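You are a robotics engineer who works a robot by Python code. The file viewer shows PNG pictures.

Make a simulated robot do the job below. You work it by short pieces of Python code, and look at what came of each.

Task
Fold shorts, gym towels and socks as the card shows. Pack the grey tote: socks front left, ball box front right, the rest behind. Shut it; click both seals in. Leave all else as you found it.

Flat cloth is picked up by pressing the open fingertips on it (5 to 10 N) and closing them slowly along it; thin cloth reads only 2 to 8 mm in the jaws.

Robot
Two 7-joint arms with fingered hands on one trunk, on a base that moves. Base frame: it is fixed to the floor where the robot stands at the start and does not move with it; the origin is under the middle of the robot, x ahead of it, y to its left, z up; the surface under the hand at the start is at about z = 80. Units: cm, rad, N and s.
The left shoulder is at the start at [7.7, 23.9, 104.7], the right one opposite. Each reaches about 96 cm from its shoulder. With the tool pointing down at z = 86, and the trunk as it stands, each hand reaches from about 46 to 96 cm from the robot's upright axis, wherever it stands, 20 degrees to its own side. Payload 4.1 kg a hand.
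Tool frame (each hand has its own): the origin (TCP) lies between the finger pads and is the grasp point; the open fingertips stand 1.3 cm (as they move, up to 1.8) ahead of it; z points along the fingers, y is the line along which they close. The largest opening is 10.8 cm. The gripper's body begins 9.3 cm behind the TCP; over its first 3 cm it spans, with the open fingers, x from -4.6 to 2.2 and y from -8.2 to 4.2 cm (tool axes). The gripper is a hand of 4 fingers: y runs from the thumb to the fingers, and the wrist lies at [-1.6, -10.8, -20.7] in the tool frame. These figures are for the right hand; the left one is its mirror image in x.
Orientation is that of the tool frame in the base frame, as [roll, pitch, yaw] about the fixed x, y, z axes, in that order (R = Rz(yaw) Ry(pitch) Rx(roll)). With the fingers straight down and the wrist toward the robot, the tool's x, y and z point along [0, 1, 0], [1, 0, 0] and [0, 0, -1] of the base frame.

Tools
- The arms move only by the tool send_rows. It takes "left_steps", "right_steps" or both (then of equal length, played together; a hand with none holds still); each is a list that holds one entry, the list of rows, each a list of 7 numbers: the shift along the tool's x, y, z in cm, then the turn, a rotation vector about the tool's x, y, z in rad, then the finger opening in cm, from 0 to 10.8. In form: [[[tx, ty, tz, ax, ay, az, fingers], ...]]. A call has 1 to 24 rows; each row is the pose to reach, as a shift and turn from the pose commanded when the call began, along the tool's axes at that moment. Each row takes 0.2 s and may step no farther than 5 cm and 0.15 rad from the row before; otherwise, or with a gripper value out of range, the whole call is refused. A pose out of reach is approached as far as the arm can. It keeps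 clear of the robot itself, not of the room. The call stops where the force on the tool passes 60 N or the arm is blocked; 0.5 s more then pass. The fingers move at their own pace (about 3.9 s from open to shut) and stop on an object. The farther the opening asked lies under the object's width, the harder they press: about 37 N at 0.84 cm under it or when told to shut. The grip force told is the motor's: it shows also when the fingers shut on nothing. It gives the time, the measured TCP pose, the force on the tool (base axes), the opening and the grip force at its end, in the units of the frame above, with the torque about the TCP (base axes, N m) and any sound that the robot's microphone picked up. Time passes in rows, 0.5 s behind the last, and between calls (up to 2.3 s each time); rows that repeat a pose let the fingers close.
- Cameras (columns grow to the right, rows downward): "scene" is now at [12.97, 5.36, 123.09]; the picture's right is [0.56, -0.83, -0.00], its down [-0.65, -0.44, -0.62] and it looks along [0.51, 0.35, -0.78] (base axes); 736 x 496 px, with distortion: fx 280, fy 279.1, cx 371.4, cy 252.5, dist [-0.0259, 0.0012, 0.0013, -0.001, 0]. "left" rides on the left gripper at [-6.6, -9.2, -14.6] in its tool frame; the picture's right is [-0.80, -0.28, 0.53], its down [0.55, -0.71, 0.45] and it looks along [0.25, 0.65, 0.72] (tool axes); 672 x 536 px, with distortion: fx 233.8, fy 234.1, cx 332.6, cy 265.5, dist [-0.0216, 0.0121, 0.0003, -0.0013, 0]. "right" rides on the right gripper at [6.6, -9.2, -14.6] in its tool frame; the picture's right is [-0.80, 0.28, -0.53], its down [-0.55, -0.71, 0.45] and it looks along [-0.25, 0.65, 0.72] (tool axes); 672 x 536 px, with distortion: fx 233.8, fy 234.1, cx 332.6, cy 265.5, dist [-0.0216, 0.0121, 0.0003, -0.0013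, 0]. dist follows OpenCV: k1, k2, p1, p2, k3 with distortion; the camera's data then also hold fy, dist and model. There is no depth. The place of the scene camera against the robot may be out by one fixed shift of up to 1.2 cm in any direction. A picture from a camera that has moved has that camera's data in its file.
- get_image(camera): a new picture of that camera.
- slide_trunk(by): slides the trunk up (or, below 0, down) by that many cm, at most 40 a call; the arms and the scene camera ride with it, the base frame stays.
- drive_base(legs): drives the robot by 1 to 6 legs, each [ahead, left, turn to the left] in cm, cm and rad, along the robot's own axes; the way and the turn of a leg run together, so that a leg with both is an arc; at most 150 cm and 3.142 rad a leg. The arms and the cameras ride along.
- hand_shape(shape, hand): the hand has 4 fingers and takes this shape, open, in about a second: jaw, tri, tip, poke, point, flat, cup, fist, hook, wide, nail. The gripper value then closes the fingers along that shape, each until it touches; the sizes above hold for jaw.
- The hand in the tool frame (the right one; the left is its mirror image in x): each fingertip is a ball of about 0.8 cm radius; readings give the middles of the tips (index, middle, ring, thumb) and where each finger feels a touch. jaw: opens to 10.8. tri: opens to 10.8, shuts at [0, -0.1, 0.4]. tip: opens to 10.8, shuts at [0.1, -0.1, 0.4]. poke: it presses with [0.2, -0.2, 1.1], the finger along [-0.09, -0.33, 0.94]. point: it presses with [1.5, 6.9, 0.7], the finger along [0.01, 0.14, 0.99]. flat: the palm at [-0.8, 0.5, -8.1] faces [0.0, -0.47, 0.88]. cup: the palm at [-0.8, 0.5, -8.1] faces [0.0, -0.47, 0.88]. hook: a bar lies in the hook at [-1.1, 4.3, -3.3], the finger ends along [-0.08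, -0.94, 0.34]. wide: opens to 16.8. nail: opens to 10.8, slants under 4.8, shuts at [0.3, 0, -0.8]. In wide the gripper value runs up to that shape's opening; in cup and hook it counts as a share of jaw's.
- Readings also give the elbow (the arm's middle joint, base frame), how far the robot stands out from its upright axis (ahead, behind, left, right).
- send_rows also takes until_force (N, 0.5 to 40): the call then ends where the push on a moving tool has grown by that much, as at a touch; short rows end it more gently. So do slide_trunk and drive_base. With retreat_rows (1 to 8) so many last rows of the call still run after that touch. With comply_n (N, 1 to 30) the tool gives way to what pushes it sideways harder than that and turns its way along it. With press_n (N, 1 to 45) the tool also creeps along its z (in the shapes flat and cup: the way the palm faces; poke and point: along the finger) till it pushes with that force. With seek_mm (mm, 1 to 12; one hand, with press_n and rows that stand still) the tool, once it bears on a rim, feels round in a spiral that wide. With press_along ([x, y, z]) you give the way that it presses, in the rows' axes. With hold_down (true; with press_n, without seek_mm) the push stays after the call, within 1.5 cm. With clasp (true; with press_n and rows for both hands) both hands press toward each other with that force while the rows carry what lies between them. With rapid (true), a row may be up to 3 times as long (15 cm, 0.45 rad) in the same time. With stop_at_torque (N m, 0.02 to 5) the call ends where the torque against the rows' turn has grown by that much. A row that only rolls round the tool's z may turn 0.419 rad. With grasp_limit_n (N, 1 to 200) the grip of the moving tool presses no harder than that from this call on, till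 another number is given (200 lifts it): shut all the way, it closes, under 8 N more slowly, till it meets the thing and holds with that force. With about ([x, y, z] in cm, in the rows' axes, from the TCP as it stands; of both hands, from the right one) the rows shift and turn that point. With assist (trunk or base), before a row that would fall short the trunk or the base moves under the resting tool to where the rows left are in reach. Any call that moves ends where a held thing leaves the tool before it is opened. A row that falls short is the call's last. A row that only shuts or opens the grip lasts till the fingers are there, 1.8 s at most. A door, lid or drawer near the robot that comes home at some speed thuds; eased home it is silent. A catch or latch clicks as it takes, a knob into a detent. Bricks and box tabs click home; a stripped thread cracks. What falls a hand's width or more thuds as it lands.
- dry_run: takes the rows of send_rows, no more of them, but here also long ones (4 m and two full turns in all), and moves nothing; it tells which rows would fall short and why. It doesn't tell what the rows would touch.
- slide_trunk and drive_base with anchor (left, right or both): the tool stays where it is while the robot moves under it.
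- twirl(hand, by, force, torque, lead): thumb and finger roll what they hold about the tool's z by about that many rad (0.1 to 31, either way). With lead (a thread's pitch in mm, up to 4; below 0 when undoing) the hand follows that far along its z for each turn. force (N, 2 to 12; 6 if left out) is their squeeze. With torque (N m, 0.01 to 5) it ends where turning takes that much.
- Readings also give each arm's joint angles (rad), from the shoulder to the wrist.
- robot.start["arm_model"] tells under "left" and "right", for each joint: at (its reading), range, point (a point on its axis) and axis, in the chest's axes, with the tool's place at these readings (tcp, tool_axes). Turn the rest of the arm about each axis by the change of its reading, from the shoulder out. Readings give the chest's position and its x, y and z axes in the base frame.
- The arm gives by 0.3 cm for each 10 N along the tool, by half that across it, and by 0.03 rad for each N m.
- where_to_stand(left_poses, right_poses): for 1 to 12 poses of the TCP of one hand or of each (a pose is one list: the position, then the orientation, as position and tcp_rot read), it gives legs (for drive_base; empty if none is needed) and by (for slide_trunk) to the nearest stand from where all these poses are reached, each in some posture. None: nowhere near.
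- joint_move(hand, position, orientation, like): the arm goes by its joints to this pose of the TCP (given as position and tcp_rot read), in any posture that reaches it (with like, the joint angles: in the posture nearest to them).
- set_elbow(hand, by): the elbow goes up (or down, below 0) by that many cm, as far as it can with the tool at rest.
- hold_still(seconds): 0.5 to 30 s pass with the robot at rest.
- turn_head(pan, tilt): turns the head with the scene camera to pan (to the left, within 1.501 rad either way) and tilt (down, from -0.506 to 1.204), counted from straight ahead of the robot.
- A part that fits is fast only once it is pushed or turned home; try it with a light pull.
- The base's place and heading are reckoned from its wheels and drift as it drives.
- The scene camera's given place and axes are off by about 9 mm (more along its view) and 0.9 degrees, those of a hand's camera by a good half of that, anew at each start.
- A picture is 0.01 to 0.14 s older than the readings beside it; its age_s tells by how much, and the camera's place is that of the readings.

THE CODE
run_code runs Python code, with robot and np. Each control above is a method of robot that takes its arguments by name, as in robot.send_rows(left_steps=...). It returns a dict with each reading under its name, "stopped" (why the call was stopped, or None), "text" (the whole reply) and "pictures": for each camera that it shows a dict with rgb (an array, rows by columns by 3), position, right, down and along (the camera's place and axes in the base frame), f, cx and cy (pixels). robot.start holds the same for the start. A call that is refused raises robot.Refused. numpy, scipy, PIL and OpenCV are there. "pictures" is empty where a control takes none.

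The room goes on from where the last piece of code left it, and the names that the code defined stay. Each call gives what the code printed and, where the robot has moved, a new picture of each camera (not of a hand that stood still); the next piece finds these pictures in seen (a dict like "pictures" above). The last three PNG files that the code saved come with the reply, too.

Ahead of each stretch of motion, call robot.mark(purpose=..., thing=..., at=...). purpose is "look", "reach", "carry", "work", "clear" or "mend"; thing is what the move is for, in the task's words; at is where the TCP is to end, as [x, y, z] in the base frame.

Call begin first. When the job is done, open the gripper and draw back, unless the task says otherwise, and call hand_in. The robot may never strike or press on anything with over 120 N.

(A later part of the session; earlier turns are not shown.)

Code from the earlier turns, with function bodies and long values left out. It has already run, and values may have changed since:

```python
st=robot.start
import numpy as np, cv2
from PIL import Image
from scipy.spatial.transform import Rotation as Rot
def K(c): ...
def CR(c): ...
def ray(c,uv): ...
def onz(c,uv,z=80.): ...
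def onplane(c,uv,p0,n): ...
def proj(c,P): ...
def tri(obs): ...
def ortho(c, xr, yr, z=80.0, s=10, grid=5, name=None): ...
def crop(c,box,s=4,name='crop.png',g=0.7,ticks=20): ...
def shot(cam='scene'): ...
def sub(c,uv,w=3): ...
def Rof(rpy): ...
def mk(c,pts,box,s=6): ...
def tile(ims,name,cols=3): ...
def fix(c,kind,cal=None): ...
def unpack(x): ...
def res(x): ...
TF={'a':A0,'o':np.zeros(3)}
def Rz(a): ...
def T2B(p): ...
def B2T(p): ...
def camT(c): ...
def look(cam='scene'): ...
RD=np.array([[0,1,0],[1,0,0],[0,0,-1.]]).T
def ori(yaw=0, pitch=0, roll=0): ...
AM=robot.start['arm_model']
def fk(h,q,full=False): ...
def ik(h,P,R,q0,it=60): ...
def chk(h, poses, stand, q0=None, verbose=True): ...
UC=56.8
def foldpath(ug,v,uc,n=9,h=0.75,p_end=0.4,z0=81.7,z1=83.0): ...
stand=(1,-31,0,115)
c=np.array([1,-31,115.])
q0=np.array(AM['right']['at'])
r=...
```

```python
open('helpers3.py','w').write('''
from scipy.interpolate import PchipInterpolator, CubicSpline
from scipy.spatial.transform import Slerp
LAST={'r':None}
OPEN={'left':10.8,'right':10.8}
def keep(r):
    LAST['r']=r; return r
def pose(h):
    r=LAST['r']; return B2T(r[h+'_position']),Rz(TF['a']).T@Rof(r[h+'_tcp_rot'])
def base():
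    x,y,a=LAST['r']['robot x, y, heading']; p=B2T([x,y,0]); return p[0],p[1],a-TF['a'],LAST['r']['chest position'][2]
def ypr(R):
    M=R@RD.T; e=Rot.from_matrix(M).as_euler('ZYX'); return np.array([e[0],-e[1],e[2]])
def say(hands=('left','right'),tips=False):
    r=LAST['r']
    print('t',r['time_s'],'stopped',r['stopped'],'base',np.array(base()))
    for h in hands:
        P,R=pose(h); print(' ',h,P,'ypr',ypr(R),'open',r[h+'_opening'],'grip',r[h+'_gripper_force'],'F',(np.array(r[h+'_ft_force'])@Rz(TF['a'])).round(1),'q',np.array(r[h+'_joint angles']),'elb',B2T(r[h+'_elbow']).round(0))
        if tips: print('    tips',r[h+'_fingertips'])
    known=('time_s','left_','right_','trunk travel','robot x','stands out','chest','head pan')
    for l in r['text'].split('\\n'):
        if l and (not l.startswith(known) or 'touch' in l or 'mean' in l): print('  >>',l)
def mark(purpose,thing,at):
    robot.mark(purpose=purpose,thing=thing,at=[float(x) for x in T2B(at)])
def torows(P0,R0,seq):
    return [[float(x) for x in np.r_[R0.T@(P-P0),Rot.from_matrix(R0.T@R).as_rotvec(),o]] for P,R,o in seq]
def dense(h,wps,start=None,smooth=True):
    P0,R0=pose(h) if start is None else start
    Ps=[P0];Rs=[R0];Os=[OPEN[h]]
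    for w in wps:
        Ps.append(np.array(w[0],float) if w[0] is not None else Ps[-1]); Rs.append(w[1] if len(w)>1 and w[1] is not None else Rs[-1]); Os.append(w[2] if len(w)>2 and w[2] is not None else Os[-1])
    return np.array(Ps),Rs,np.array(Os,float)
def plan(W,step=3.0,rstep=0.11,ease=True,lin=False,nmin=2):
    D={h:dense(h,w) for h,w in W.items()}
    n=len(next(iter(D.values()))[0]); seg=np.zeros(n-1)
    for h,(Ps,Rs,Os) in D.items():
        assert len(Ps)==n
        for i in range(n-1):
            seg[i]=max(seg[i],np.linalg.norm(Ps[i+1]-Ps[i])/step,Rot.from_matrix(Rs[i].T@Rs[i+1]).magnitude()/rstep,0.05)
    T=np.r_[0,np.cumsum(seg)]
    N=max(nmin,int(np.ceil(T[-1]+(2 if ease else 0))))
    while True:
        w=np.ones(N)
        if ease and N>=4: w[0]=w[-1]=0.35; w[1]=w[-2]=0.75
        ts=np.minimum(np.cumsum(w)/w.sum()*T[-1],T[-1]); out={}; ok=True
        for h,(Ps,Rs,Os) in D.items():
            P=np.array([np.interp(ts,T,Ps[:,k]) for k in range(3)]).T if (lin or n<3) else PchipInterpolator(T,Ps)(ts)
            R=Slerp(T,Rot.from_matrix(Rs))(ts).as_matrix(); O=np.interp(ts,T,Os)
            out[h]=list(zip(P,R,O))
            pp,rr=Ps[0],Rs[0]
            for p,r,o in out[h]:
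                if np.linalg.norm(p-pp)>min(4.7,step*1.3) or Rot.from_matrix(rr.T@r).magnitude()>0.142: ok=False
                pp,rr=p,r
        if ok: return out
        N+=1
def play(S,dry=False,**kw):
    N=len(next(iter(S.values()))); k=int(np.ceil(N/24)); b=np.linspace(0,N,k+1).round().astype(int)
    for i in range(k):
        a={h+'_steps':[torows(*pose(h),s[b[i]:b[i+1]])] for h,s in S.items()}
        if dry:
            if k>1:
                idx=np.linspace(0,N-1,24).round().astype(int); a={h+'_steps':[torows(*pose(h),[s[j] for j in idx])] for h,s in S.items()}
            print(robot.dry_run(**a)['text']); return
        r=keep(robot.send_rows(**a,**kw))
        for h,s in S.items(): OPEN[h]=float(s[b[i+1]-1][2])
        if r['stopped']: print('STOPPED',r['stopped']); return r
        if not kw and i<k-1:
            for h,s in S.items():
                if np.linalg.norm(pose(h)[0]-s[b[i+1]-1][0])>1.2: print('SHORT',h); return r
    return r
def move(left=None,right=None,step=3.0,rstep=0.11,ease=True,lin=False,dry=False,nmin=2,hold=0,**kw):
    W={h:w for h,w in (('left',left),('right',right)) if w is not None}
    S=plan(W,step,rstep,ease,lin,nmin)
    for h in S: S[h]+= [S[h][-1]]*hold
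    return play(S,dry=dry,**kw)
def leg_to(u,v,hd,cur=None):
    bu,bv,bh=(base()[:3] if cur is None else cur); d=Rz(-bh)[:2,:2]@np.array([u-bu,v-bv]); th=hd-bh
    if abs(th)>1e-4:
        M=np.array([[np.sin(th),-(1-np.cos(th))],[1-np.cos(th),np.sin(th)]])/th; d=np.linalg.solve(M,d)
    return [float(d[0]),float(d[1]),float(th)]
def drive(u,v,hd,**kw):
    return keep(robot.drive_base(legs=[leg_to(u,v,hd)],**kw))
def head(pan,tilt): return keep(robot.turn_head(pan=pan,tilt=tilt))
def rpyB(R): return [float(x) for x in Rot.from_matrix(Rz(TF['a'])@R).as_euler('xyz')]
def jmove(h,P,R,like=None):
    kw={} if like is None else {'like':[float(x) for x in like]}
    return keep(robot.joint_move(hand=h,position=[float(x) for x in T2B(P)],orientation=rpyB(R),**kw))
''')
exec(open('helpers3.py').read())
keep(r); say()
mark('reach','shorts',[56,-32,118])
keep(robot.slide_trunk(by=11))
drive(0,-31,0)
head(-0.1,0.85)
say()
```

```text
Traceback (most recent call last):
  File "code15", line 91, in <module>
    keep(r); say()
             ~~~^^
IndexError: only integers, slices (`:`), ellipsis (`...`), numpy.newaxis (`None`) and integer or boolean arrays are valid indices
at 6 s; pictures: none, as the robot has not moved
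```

```python
keep(st)
mark('reach','shorts',[56,-32,118])
keep(robot.slide_trunk(by=11))
drive(0,-31,0)
head(-0.1,0.85)
say()
```

```text
t 11.8 stopped None base [  0.04 -32.     0.   115.64]
  left [ 49.43  14.13 112.58] ypr [-0. -0. -0.] open 10.76 grip 0.0 F [-0.9 -0.3  0.7] q [ 0.3   1.39  0.37  2.27  1.41 -1.71  0.7 ] elb [ 16.  29. 112.]
  right [ 56.22 -32.88 117.82] ypr [-0. -0. -0.] open 10.79 grip 0.0 F [1.1 1.7 0.9] q [ 1.81  0.79 -1.04  1.74 -1.8   1.71 -1.85] elb [ 43. -67. 132.]
at 12 s; pictures: scene, right, left
```

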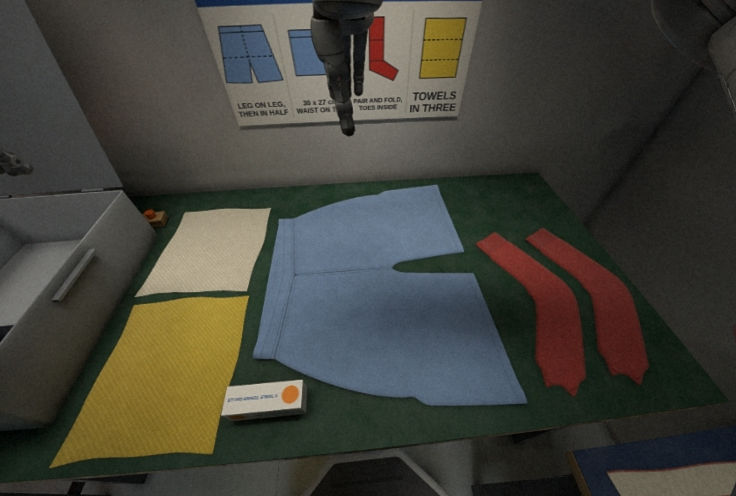

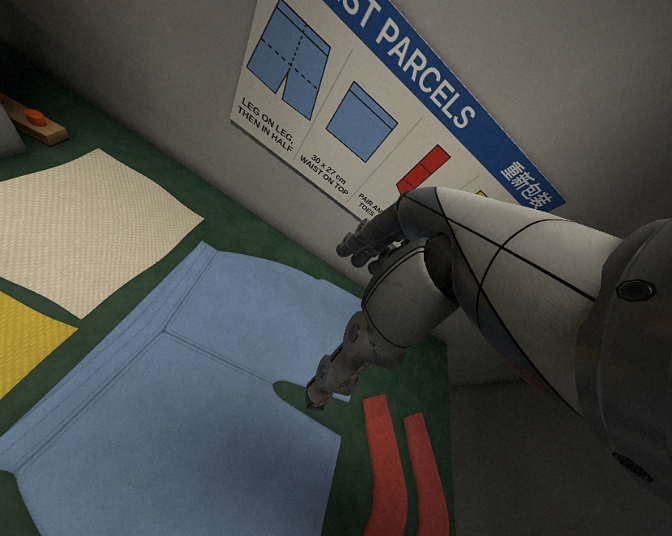

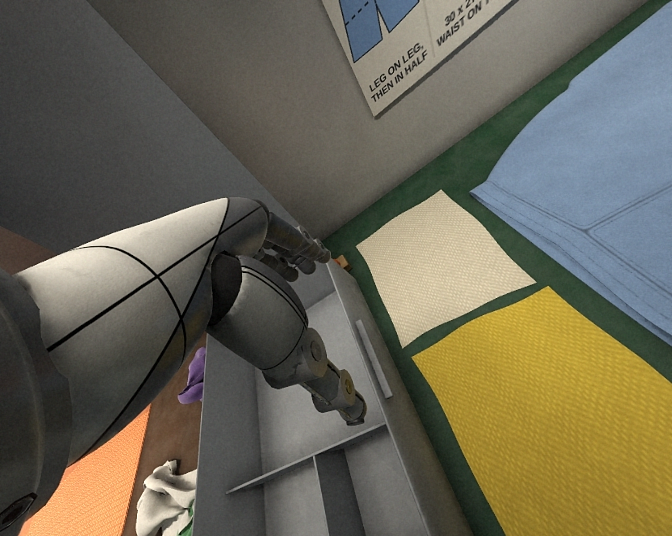

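```python
s4=look(); r4=look('right'); l4=look('left')
ortho(s4,(15,96),(-105,30),z=80.5,s=11,name='a.png')
ortho(r4,(30,96),(-105,30),z=80.5,s=11,name='b.png')
ortho(l4,(15,96),(-65,60),z=80.5,s=11,name='c.png')
```

```text
at 12 s; pictures: a.png, b.png, c.png
```

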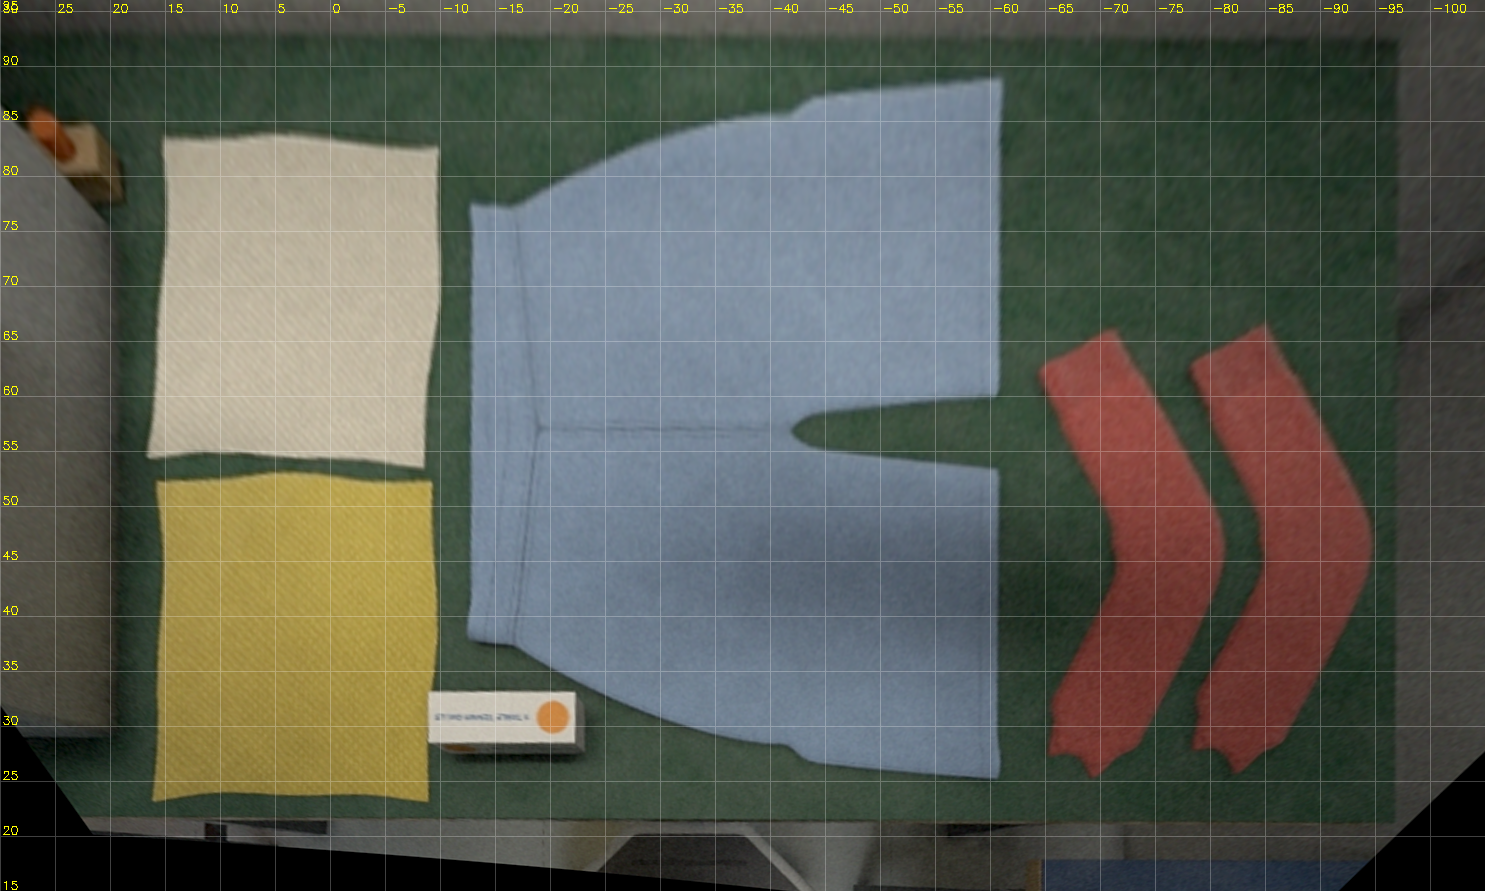

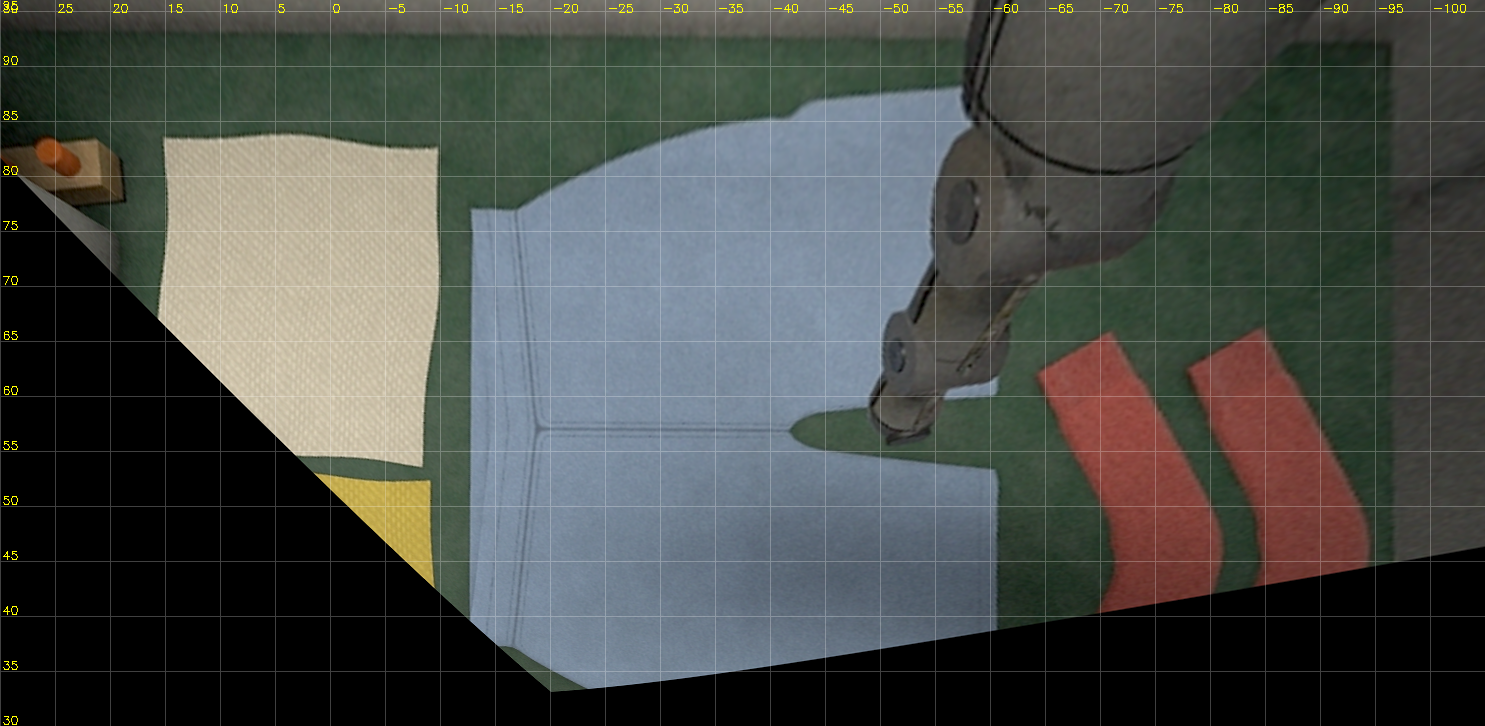

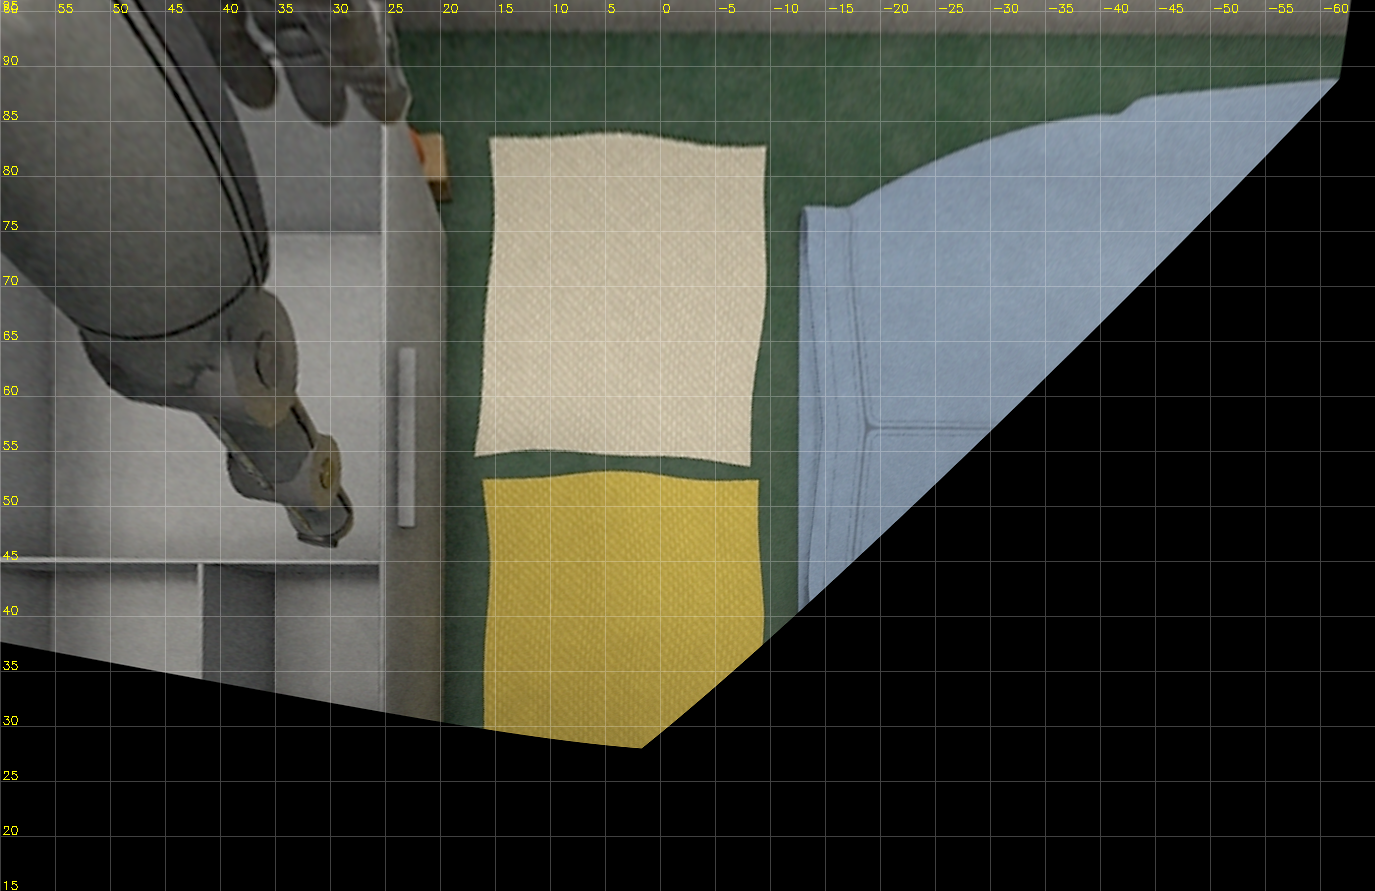

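```python
stand=base(); c=np.array([stand[0],stand[1],stand[3]]); q0=np.array(LAST['r']['right_joint angles'])
best=[]
for tgt in ((66,-55,104),(70,-55,108),(74,-55,110),(70,-58,102),(66,-60,106)):
  for pit in (0.4,0.7,1.0):
    w,m,q1=chk('right',[(np.array(tgt,float),ori(0,pit))],stand,q0=[1.0,0.7,-1.0,1.7,0.6,-1.3,1.14],verbose=False)
    pa=fk('right',q0)[0]; pb=fk('right',q1)[0]; dev=0; um=0
    for t in np.linspace(0,1,17):
        p=fk('right',q0+(q1-q0)*t)[0]; d=(pb-pa)/np.linalg.norm(pb-pa); s=np.clip((p-pa)@d,0,np.linalg.norm(pb-pa))
        dev=max(dev,np.linalg.norm(p-pa-s*d)); um=max(um,p[0]+c[0])
    best.append((dev,tgt,pit,q1,um,m))
best.sort(key=lambda x:x[0])
for b in best[:6]: print(b)
for dev,tgt,pit,q1,um,m in best[:4]:
    if um>82: continue
    mark('reach','shorts',tgt)
    try:
        jmove('right',tgt,ori(0,pit),like=q1); break
    except robot.Refused as e: print('refused',e)
say()
```

```text
(np.float64(11.492347459558562), (66, -60, 106), 1.0, array([ 0.49,  1.11, -0.73,  2.19, -0.48, -1.01,  1.55]), np.float64(66.67723273804343), np.float64(0.3271637706053543))
(np.float64(11.982858458323141), (70, -58, 102), 1.0, array([ 0.53,  0.97, -0.77,  2.01, -0.58, -0.94,  1.57]), np.float64(70.5553964460711), np.float64(0.4987166087048145))
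(np.float64(13.555478003536262), (66, -55, 104), 1.0, array([ 0.57,  0.99, -0.85,  2.18, -0.55, -1.12,  1.53]), np.float64(66.60992357929466), np.float64(0.3374170212361838))
(np.float64(14.470775415240997), (70, -58, 102), 0.7, array([ 0.7 ,  1.07, -0.83,  2.12, -0.05, -1.1 ,  1.37]), np.float64(71.26178978421714), np.float64(0.39277470635101164))
(np.float64(14.487586242064275), (70, -55, 108), 1.0, array([ 0.69,  0.98, -0.82,  2.1 , -0.42, -1.09,  1.48]), np.float64(70.16953302047891), np.float64(0.4096771505425898))
(np.float64(14.825570808187212), (66, -60, 106), 0.7, array([ 0.67,  1.2 , -0.76,  2.28,  0.04, -1.15,  1.38]), np.float64(67.62806775985494), np.float64(0.23796122618157778))
t 16.6 stopped None base [  0.04 -32.     0.   115.69]
  left [ 49.42  14.07 112.61] ypr [-0. -0. -0.] open 10.76 grip 0.0 F [-0.  -0.1  0. ] q [ 0.3   1.39  0.37  2.27  1.41 -1.7   0.69] elb [ 16.  29. 112.]
  right [ 65.99 -60.   105.97] ypr [0. 1. 0.] open 10.79 grip 0.1 F [-2.2  1.3  0.2] q [ 0.79  1.33 -1.15  2.2  -0.55 -1.1   1.91] elb [ 25. -90. 112.]
at 17 s; pictures: scene, right
```

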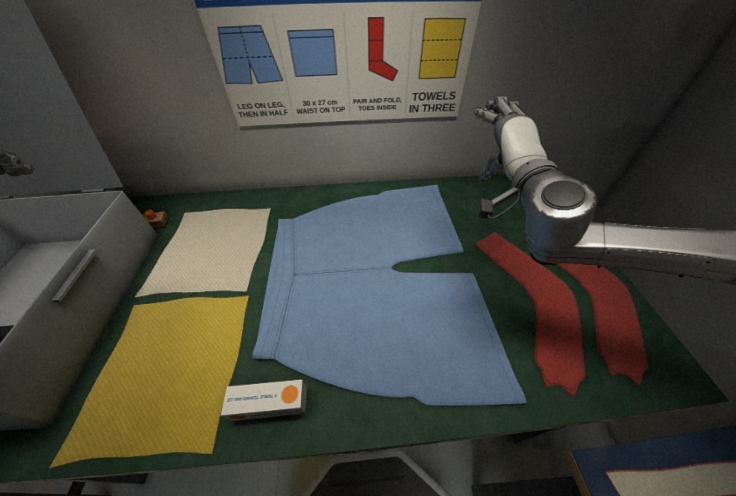

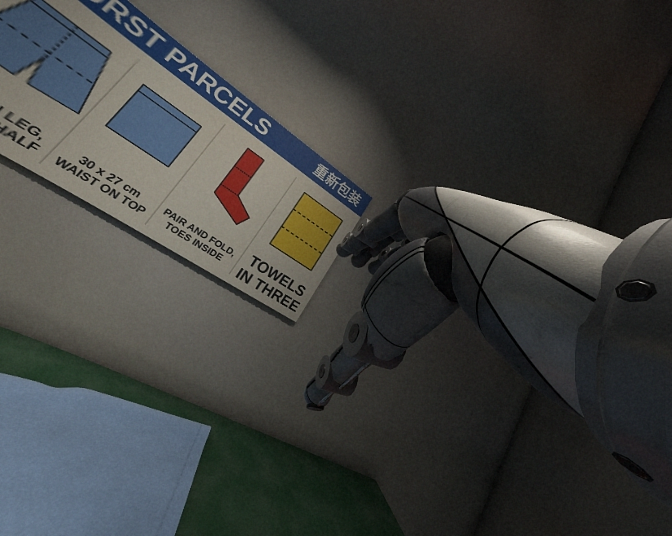

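```python
mark('reach','shorts',[75.2,-19.5,84.5])
move(left=[((62,-4,104),ori(),7),((74,-18,91),ori(),5),((75.2,-19.5,84.5),ori(),5)],
     right=[((76,-57,99),ori(0,0.45),7),((83.5,-55.5,90),ori(0,0.05),5),((84.7,-55.5,84.5),ori(),5)],step=3.5)
say(tips=True)
```

```text
t 21.2 stopped None base [  0.04 -32.     0.   115.89]
  left [ 75.14 -19.48  84.54] ypr [-0.  0.  0.] open 4.91 grip 0.1 F [-0.8 -1.5  0.9] q [ 0.92  0.57 -0.89  1.61  0.51 -1.38  1.03] elb [40.  5. 99.]
    tips [[-0.83, 3.22, 0.41], [0.97, 3.13, 0.44], [2.64, 3.26, -0.03], [0.27, -3.29, 0.32]]
  right [ 84.79 -55.64  84.54] ypr [-0.  0.  0.] open 5.07 grip 0.1 F [-0.7 -0.4  0.7] q [ 1.27  0.76 -1.44  1.23  0.98 -0.84  1.01] elb [ 43. -72. 112.]
    tips [[0.83, 3.17, 0.36], [-1.05, 3.25, 0.38], [-2.74, 3.29, 0.02], [-0.31, -3.25, 0.28]]
  >> left joints allow a turn about the tool's z of: [1.92, -1.92]
  >> right joints allow a turn about the tool's z of: [1.222, -0.873]
at 21 s; pictures: scene, right, left
```

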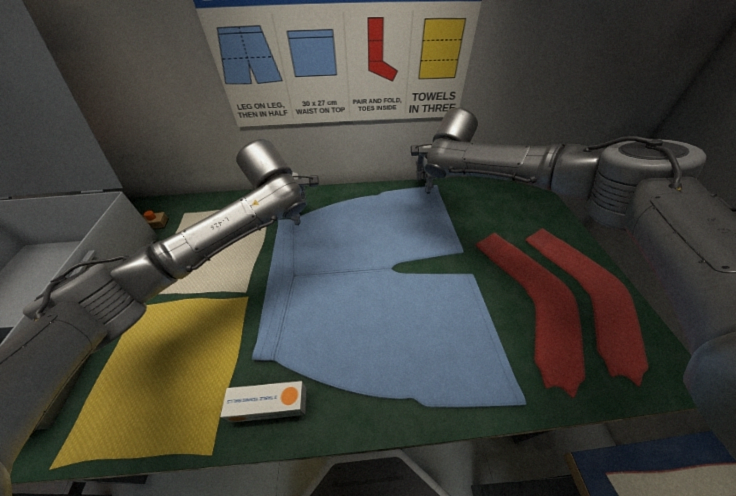

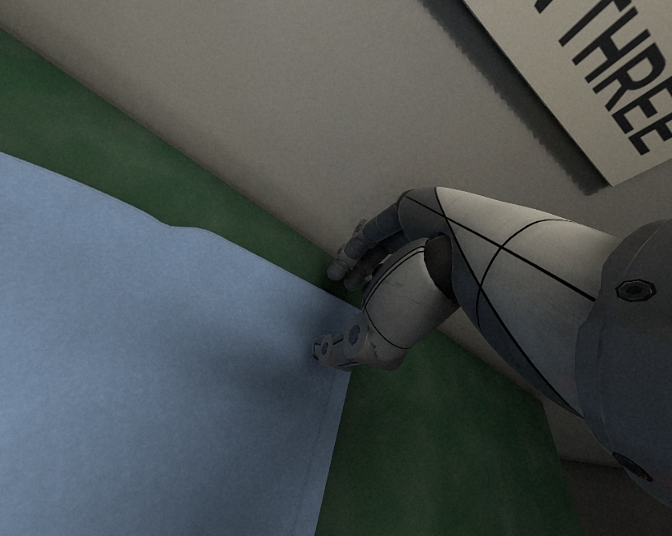

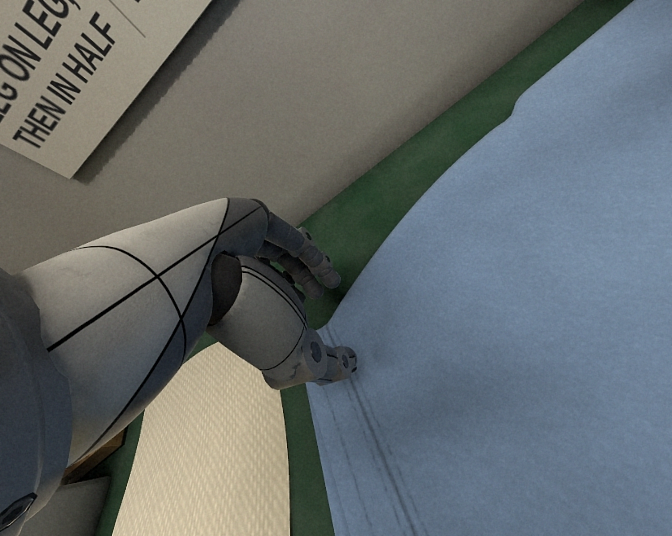

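```python
def tipsT(h):
    P,R=pose(h); return P+np.array(LAST['r'][h+'_fingertips'])@R.T
def over(h,z=80.7,half=12,s=25,name=None,c=None,ctr=None):
    c=look(h) if c is None else c
    P,R=pose(h); ctr=P if ctr is None else ctr
    xr=(ctr[0]-half,ctr[0]+half); yr=(ctr[1]-half,ctr[1]+half)
    im=ortho(c,xr,yr,z=z,s=s,grid=2)
    for t in tipsT(h):
        cv2.circle(im,(int((yr[1]-t[1])*s),int((xr[1]-t[0])*s)),int(0.8*s),(255,0,0),1)
    if name: Image.fromarray(im).save(name)
    return im
tile([over('left'),over('right')],'a.png',2)
```

```text
at 21 s; pictures: a.png
```

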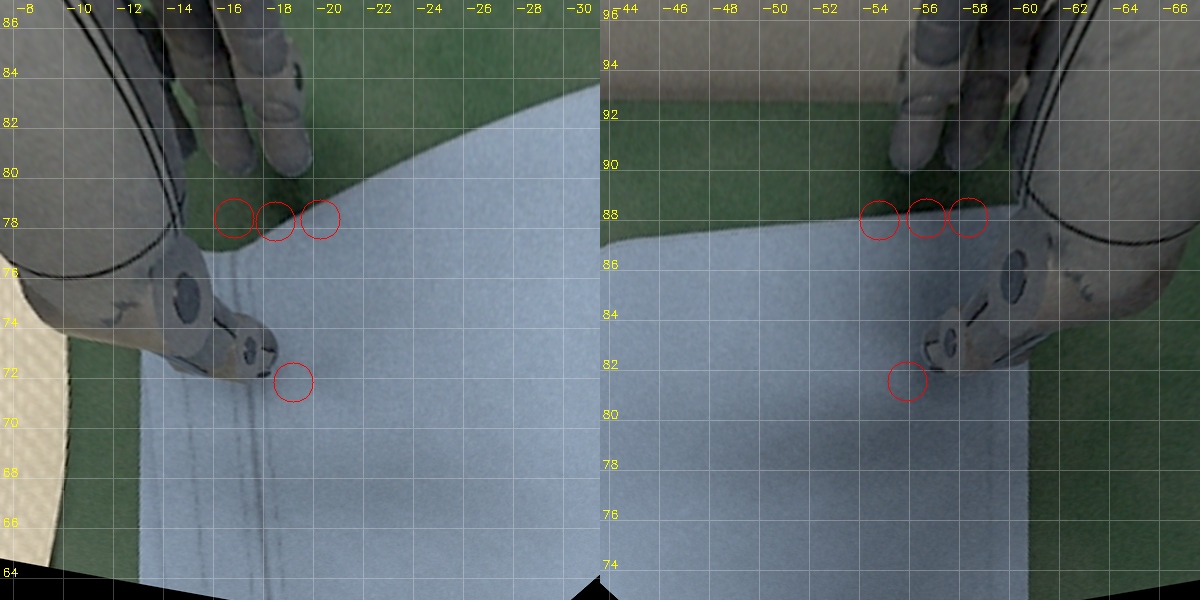

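```python
def pinch(hands,o0=None,press=6,anchor=-1,wait=6,do=0.45,end=3,**kw):
    # anchor -1: thumb stays, +1: fingers stay, 0: both move
    a={}; n=0; R={}
    for h in hands:
        o=OPEN[h] if o0 is None else o0; an=anchor[h] if isinstance(anchor,dict) else anchor
        rows=[[0,0,0,0,0,0,o]]*wait; x=o
        while x>0:
            x=x-do if x-do>1.2 else 0.0
            rows.append([0,an*(o-max(x,0.8))/2,0,0,0,0,float(x)])
        R[h]=rows; n=max(n,len(rows))
    n=min(24,n+end)
    for h in hands:
        a[h+'_steps']=[R[h]+[R[h][-1]]*(n-len(R[h]))]; OPEN[h]=0.0
    return keep(robot.send_rows(**a,press_n=press,**kw))
move(left=[((75.2,-19.5,82.2),ori())],right=[((84.7,-55.6,82.2),ori())],step=1.5)
say()
mark('work','shorts',[73.1,-19.5,81.6])
pinch(('left','right'))
say(tips=True)
```

```text
t 22.5 stopped None base [  0.04 -32.     0.   115.63]
  left [ 75.22 -19.53  82.17] ypr [-0.  0.  0.] open 4.91 grip 0.1 F [-1.6  0.3  0.8] q [ 0.9   0.56 -0.92  1.58  0.49 -1.33  1.04] elb [39.  5. 98.]
  right [ 84.7  -55.62  82.17] ypr [-0.  0.  0.] open 5.07 grip 0.1 F [-0.1  0.7  2.2] q [ 1.25  0.74 -1.47  1.21  0.96 -0.8   1.03] elb [ 43. -72. 111.]
  >> left joints allow a turn about the tool's z of: [1.92, -1.745]
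  >> right joints allow a turn about the tool's z of: [1.222, -0.873]
t 26.6 stopped None base [  0.04 -32.     0.   115.64]
  left [ 73.1  -19.41  81.31] ypr [-0.    0.01 -0.  ] open 0.96 grip 37.2 F [1.  0.5 7.5] q [ 0.85  0.58 -0.92  1.65  0.45 -1.35  1.07] elb [38.  6. 96.]
    tips [[-0.86, 1.52, 0.42], [1.05, 0.92, 0.18], [2.71, 0.99, 0.03], [-0.25, 0.33, -0.35]]
  right [ 82.56 -55.53  81.41] ypr [-0.  0. -0.] open 0.62 grip 37.3 F [0.3 1.8 7.9] q [ 1.22  0.78 -1.46  1.3   0.89 -0.83  1.1 ] elb [ 42. -73. 110.]
    tips [[1.05, 1.37, 0.38], [-0.96, 1.1, 0.35], [-2.81, 0.8, 0.03], [0.28, 0.39, -0.13]]
  >> left_mean force: [0.74, -0.53, 6.49]
  >> right_mean force: [-0.24, 2.27, 7.38]
  >> left joints allow a turn about the tool's z of: [2.094, -1.222]
  >> right joints allow a turn about the tool's z of: [1.396, -0.524]
at 27 s; pictures: scene, right, left
```

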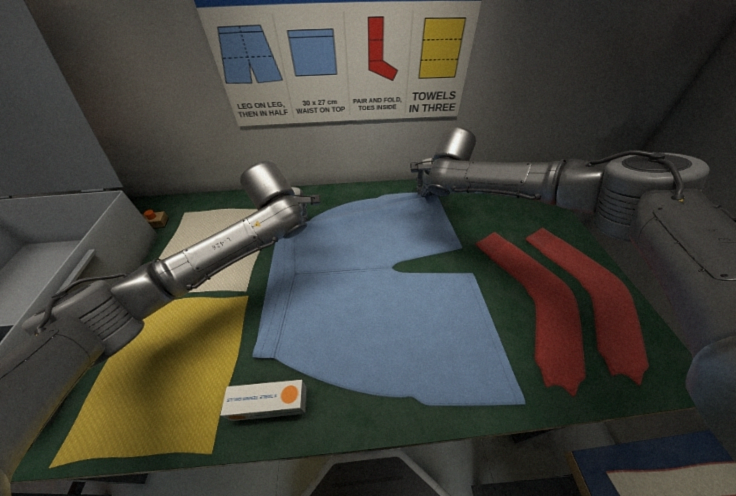

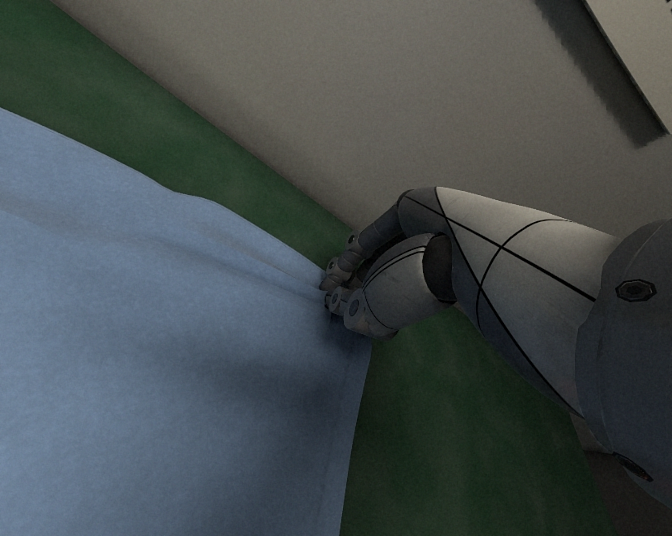

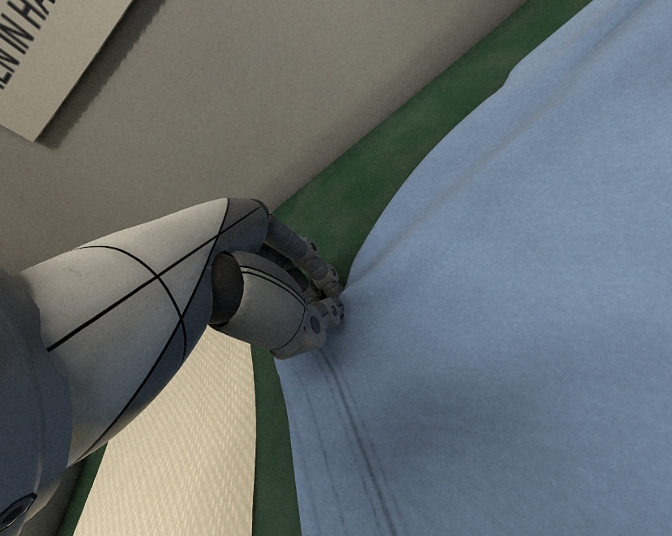

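```python
mark('work','shorts',[68,-19.5,91.5])
move(left=[((72.3,-19.4,85.5),ori()),((68,-19.4,91.5),ori())],right=[((81.2,-55.5,88),ori()),((74,-55.5,98),ori())],step=2.2)
say()
```

```text
t 30.1 stopped None base [  0.04 -32.     0.   115.64]
  left [ 68.07 -19.56  91.09] ypr [-0.   -0.01  0.  ] open 0.05 grip 37.2 F [ 0.4 -4.7 -2. ] q [ 0.91  0.65 -0.83  1.94  0.57 -1.63  1.12] elb [ 39.   8. 100.]
  right [ 74.06 -55.52  97.68] ypr [-0.   -0.   -0.01] open 0.0 grip 36.6 F [-1.   1.1 -0.2] q [ 1.39  1.09 -1.38  1.82  1.01 -1.11  1.2 ] elb [ 38. -81. 120.]
  >> left joints allow a turn about the tool's z of: [3.84, -1.745]
  >> right joints allow a turn about the tool's z of: [2.443, -2.094]
at 30 s; pictures: scene, right, left
```

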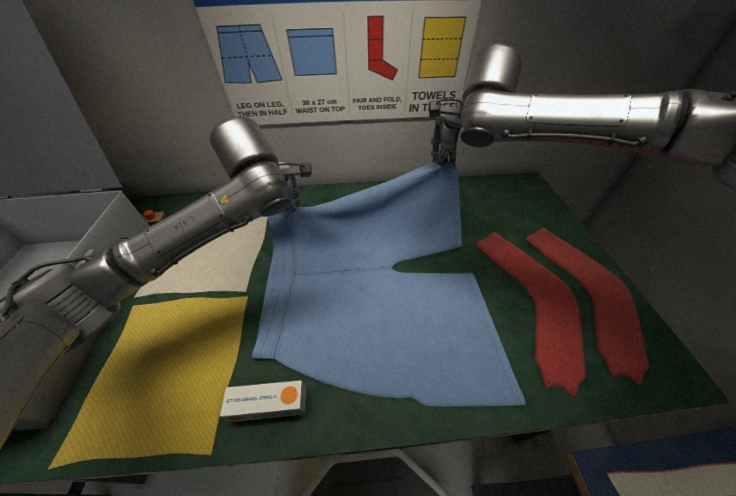

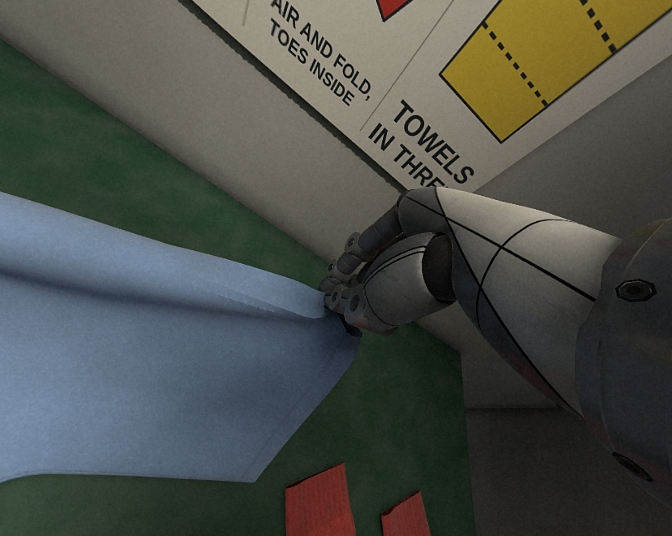

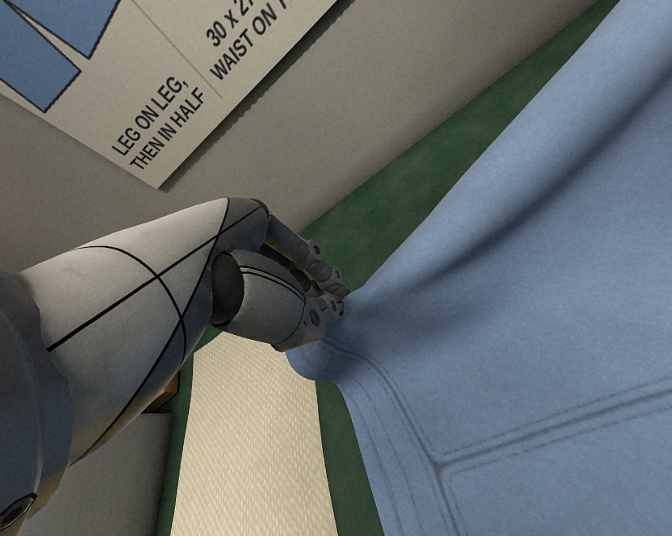

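```python
mark('work','shorts',[46,-19.5,91.1])
drive(-22,-32,0)
head(-0.1,0.7)
say()
```

```text
t 33.7 stopped None base [-21.79 -31.27  -0.01 115.64]
  left [ 46.39 -20.05  91.1 ] ypr [-0.01 -0.01  0.  ] open 0.0 grip 36.7 F [ 0.3 -0.8 -1.2] q [ 0.91  0.65 -0.83  1.94  0.57 -1.63  1.12] elb [ 18.   8. 100.]
  right [ 51.93 -56.17  97.65] ypr [-0.01 -0.    0.  ] open 0.0 grip 36.9 F [0.7 1.3 0.8] q [ 1.38  1.09 -1.37  1.82  1.01 -1.11  1.2 ] elb [ 15. -81. 120.]
at 34 s; pictures: scene, right, left
```

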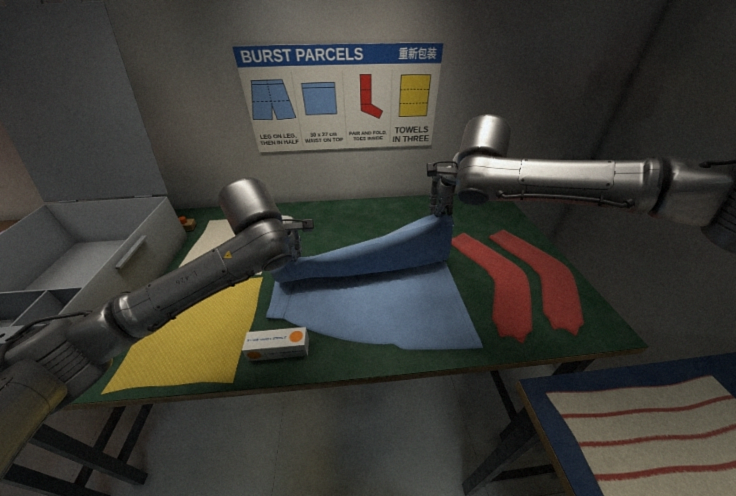

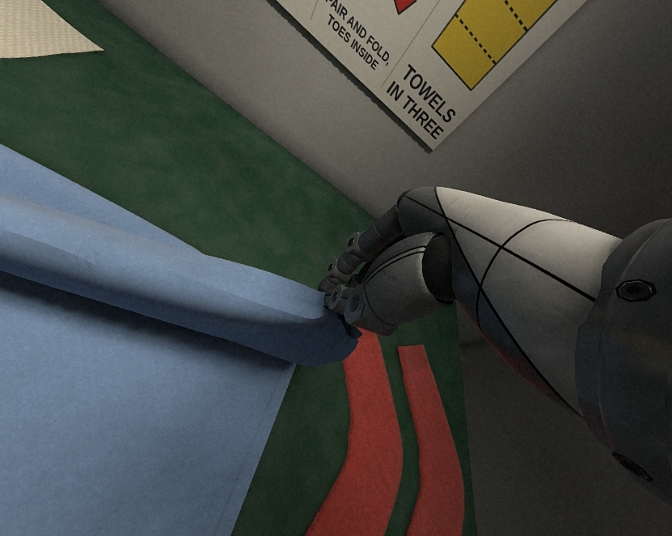

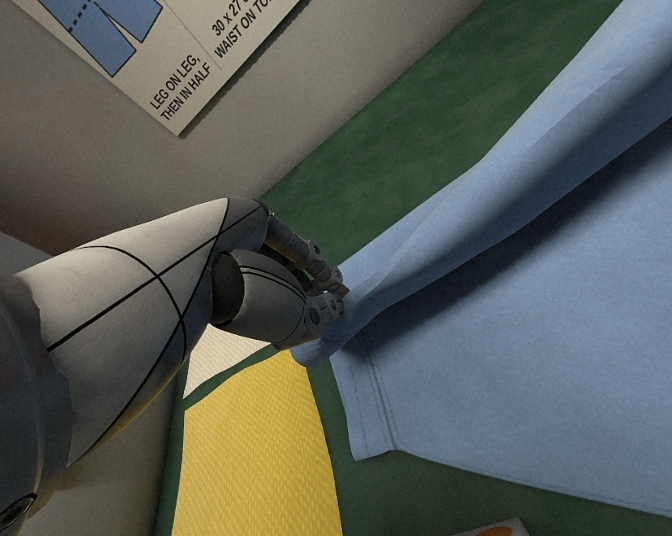

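```python
s5=look(); l5=look('left'); r5=look('right')
ortho(s5,(15,96),(-105,30),z=80.5,s=10,name='a.png')
tile([ortho(l5,(20,70),(-55,5),z=80.5,s=12),ortho(r5,(20,70),(-80,-20),z=80.5,s=12)],'b.png',2)
tile([crop(l5,(240,200,480,440),s=3,name=None),crop(r5,(180,200,420,440),s=3,name=None)],'c.png',2)
```

```text
at 36 s; pictures: a.png, b.png, c.png
```

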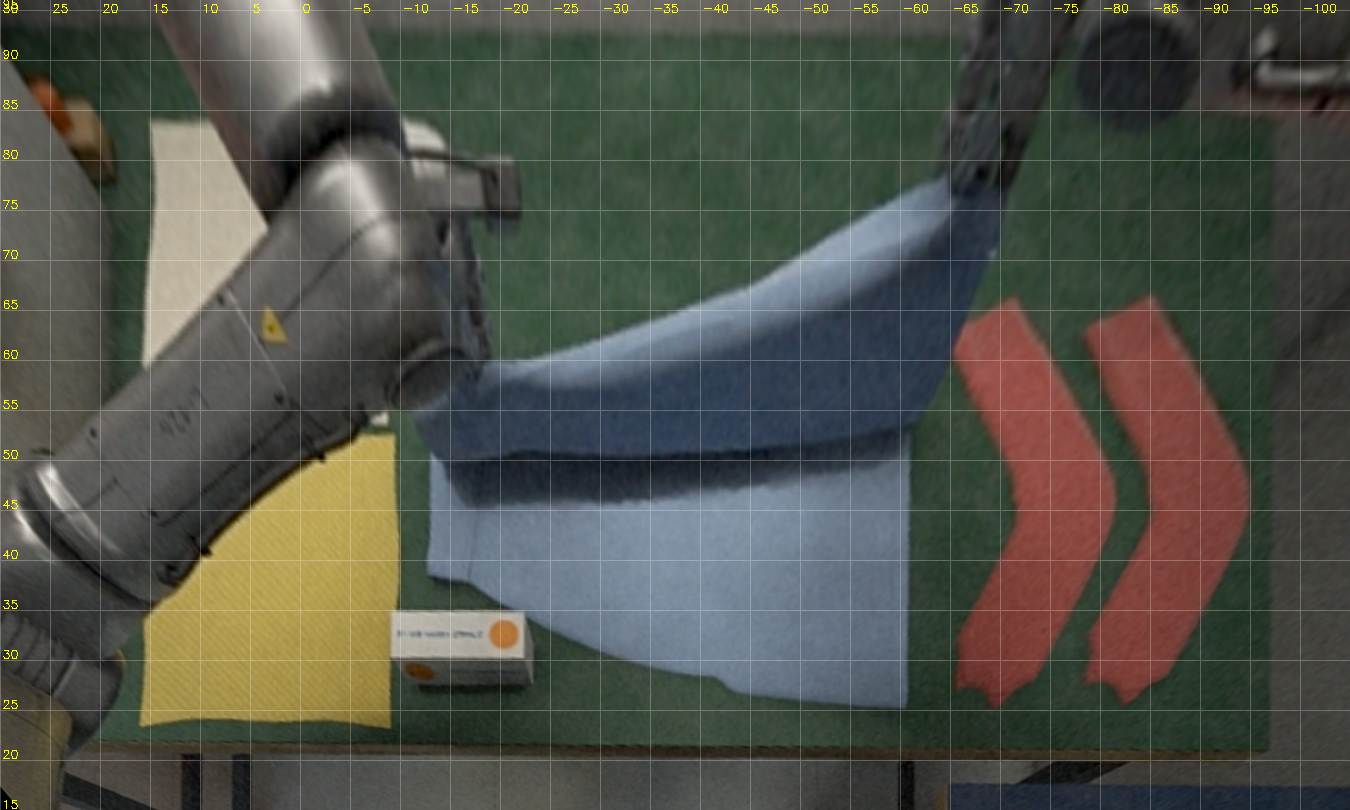

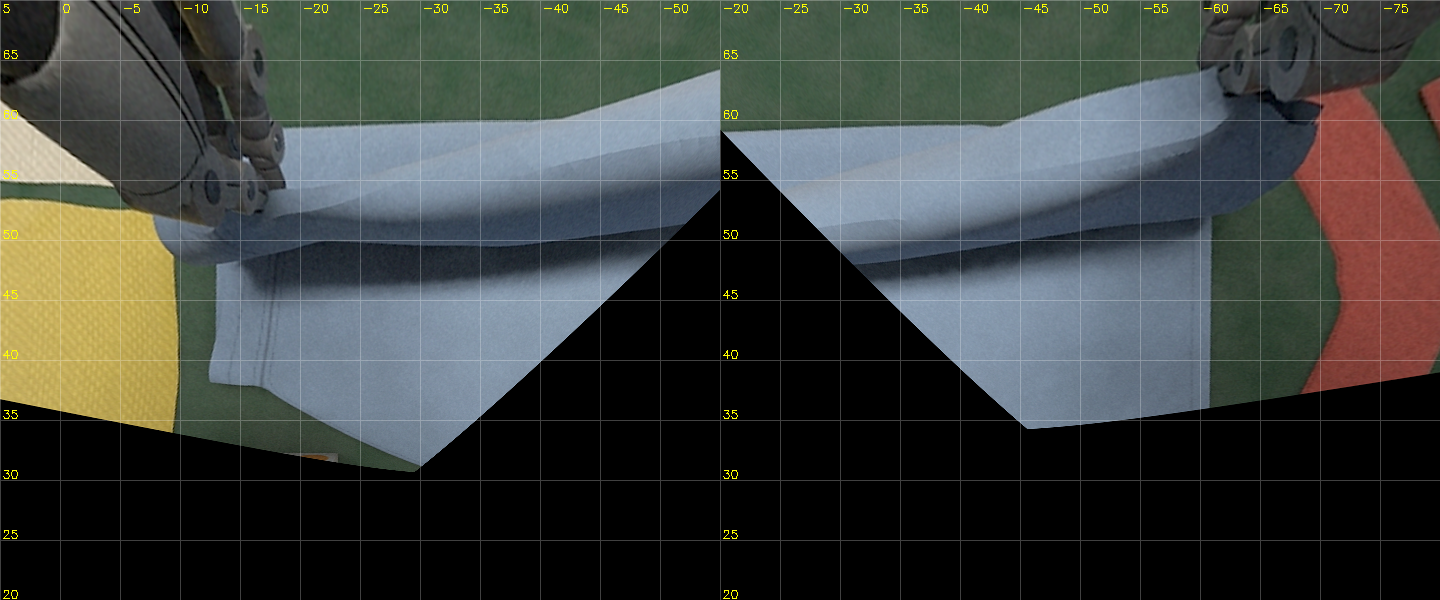

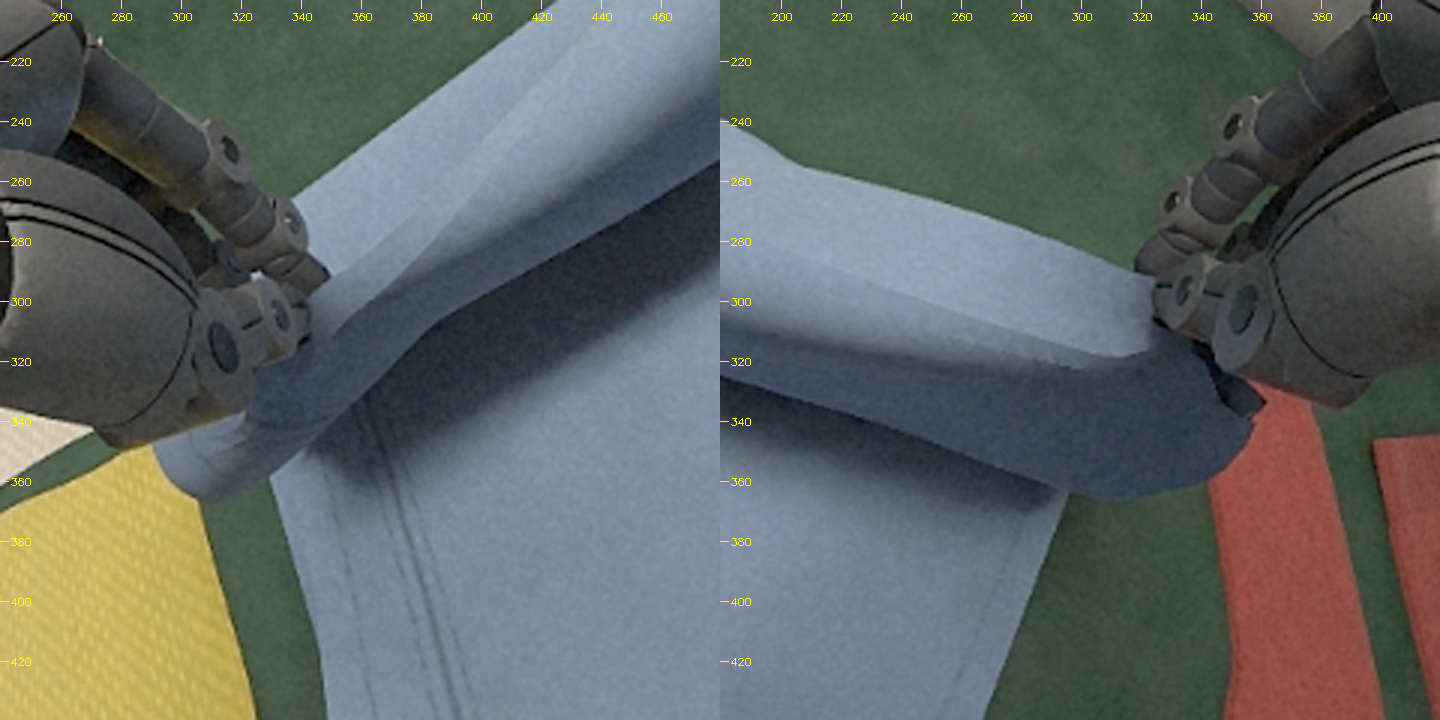

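```python
mark('work','shorts',[41.0,-19.4,83.3])
L=[((43,-19.6,88),ori(0,0.25)),((41.0,-19.4,83.3),ori(0,0.45))]
R=[((38.5,-55.7,91.5),ori(0,0.25)),((31.5,-55.4,83.3),ori(0,0.45))]
move(left=L,right=R,step=2.2,dry=True)
move(left=L,right=R,step=2.2)
say()
```

```text
every row is in reach
left fingertips at the last pose, as now bent (base frame): [[45.5, -12.9, 83.4], [44.6, -10.9, 83.3], [43.6, -9.4, 83.5], [44.3, -12.4, 83.6]]
right fingertips at the last pose, as now bent (base frame): [[41.8, -48.0, 83.4], [41.6, -50.1, 83.2], [41.4, -51.9, 83.4], [40.8, -48.8, 83.5]]
t 39.8 stopped None base [-21.79 -31.27  -0.01 115.67]
  left [ 40.99 -19.42  83.32] ypr [ 0.    0.45 -0.  ] open 0.0 grip 37.1 F [ 0.7 -1.6 -0.2] q [ 0.56  0.69 -1.04  2.08 -0.23 -1.37  1.36] elb [ 8. 12. 91.]
  right [ 31.42 -55.4   83.24] ypr [-0.    0.45  0.  ] open 0.0 grip 36.9 F [0.1 2.  0.8] q [ 0.71  1.19 -1.51  2.34 -0.37 -1.3   1.84] elb [  3. -88. 105.]
  >> left joints allow a turn about the tool's z of: [1.92, -1.571]
  >> right joints allow a turn about the tool's z of: [0.873, -5.934]
at 40 s; pictures: scene, right, left
```

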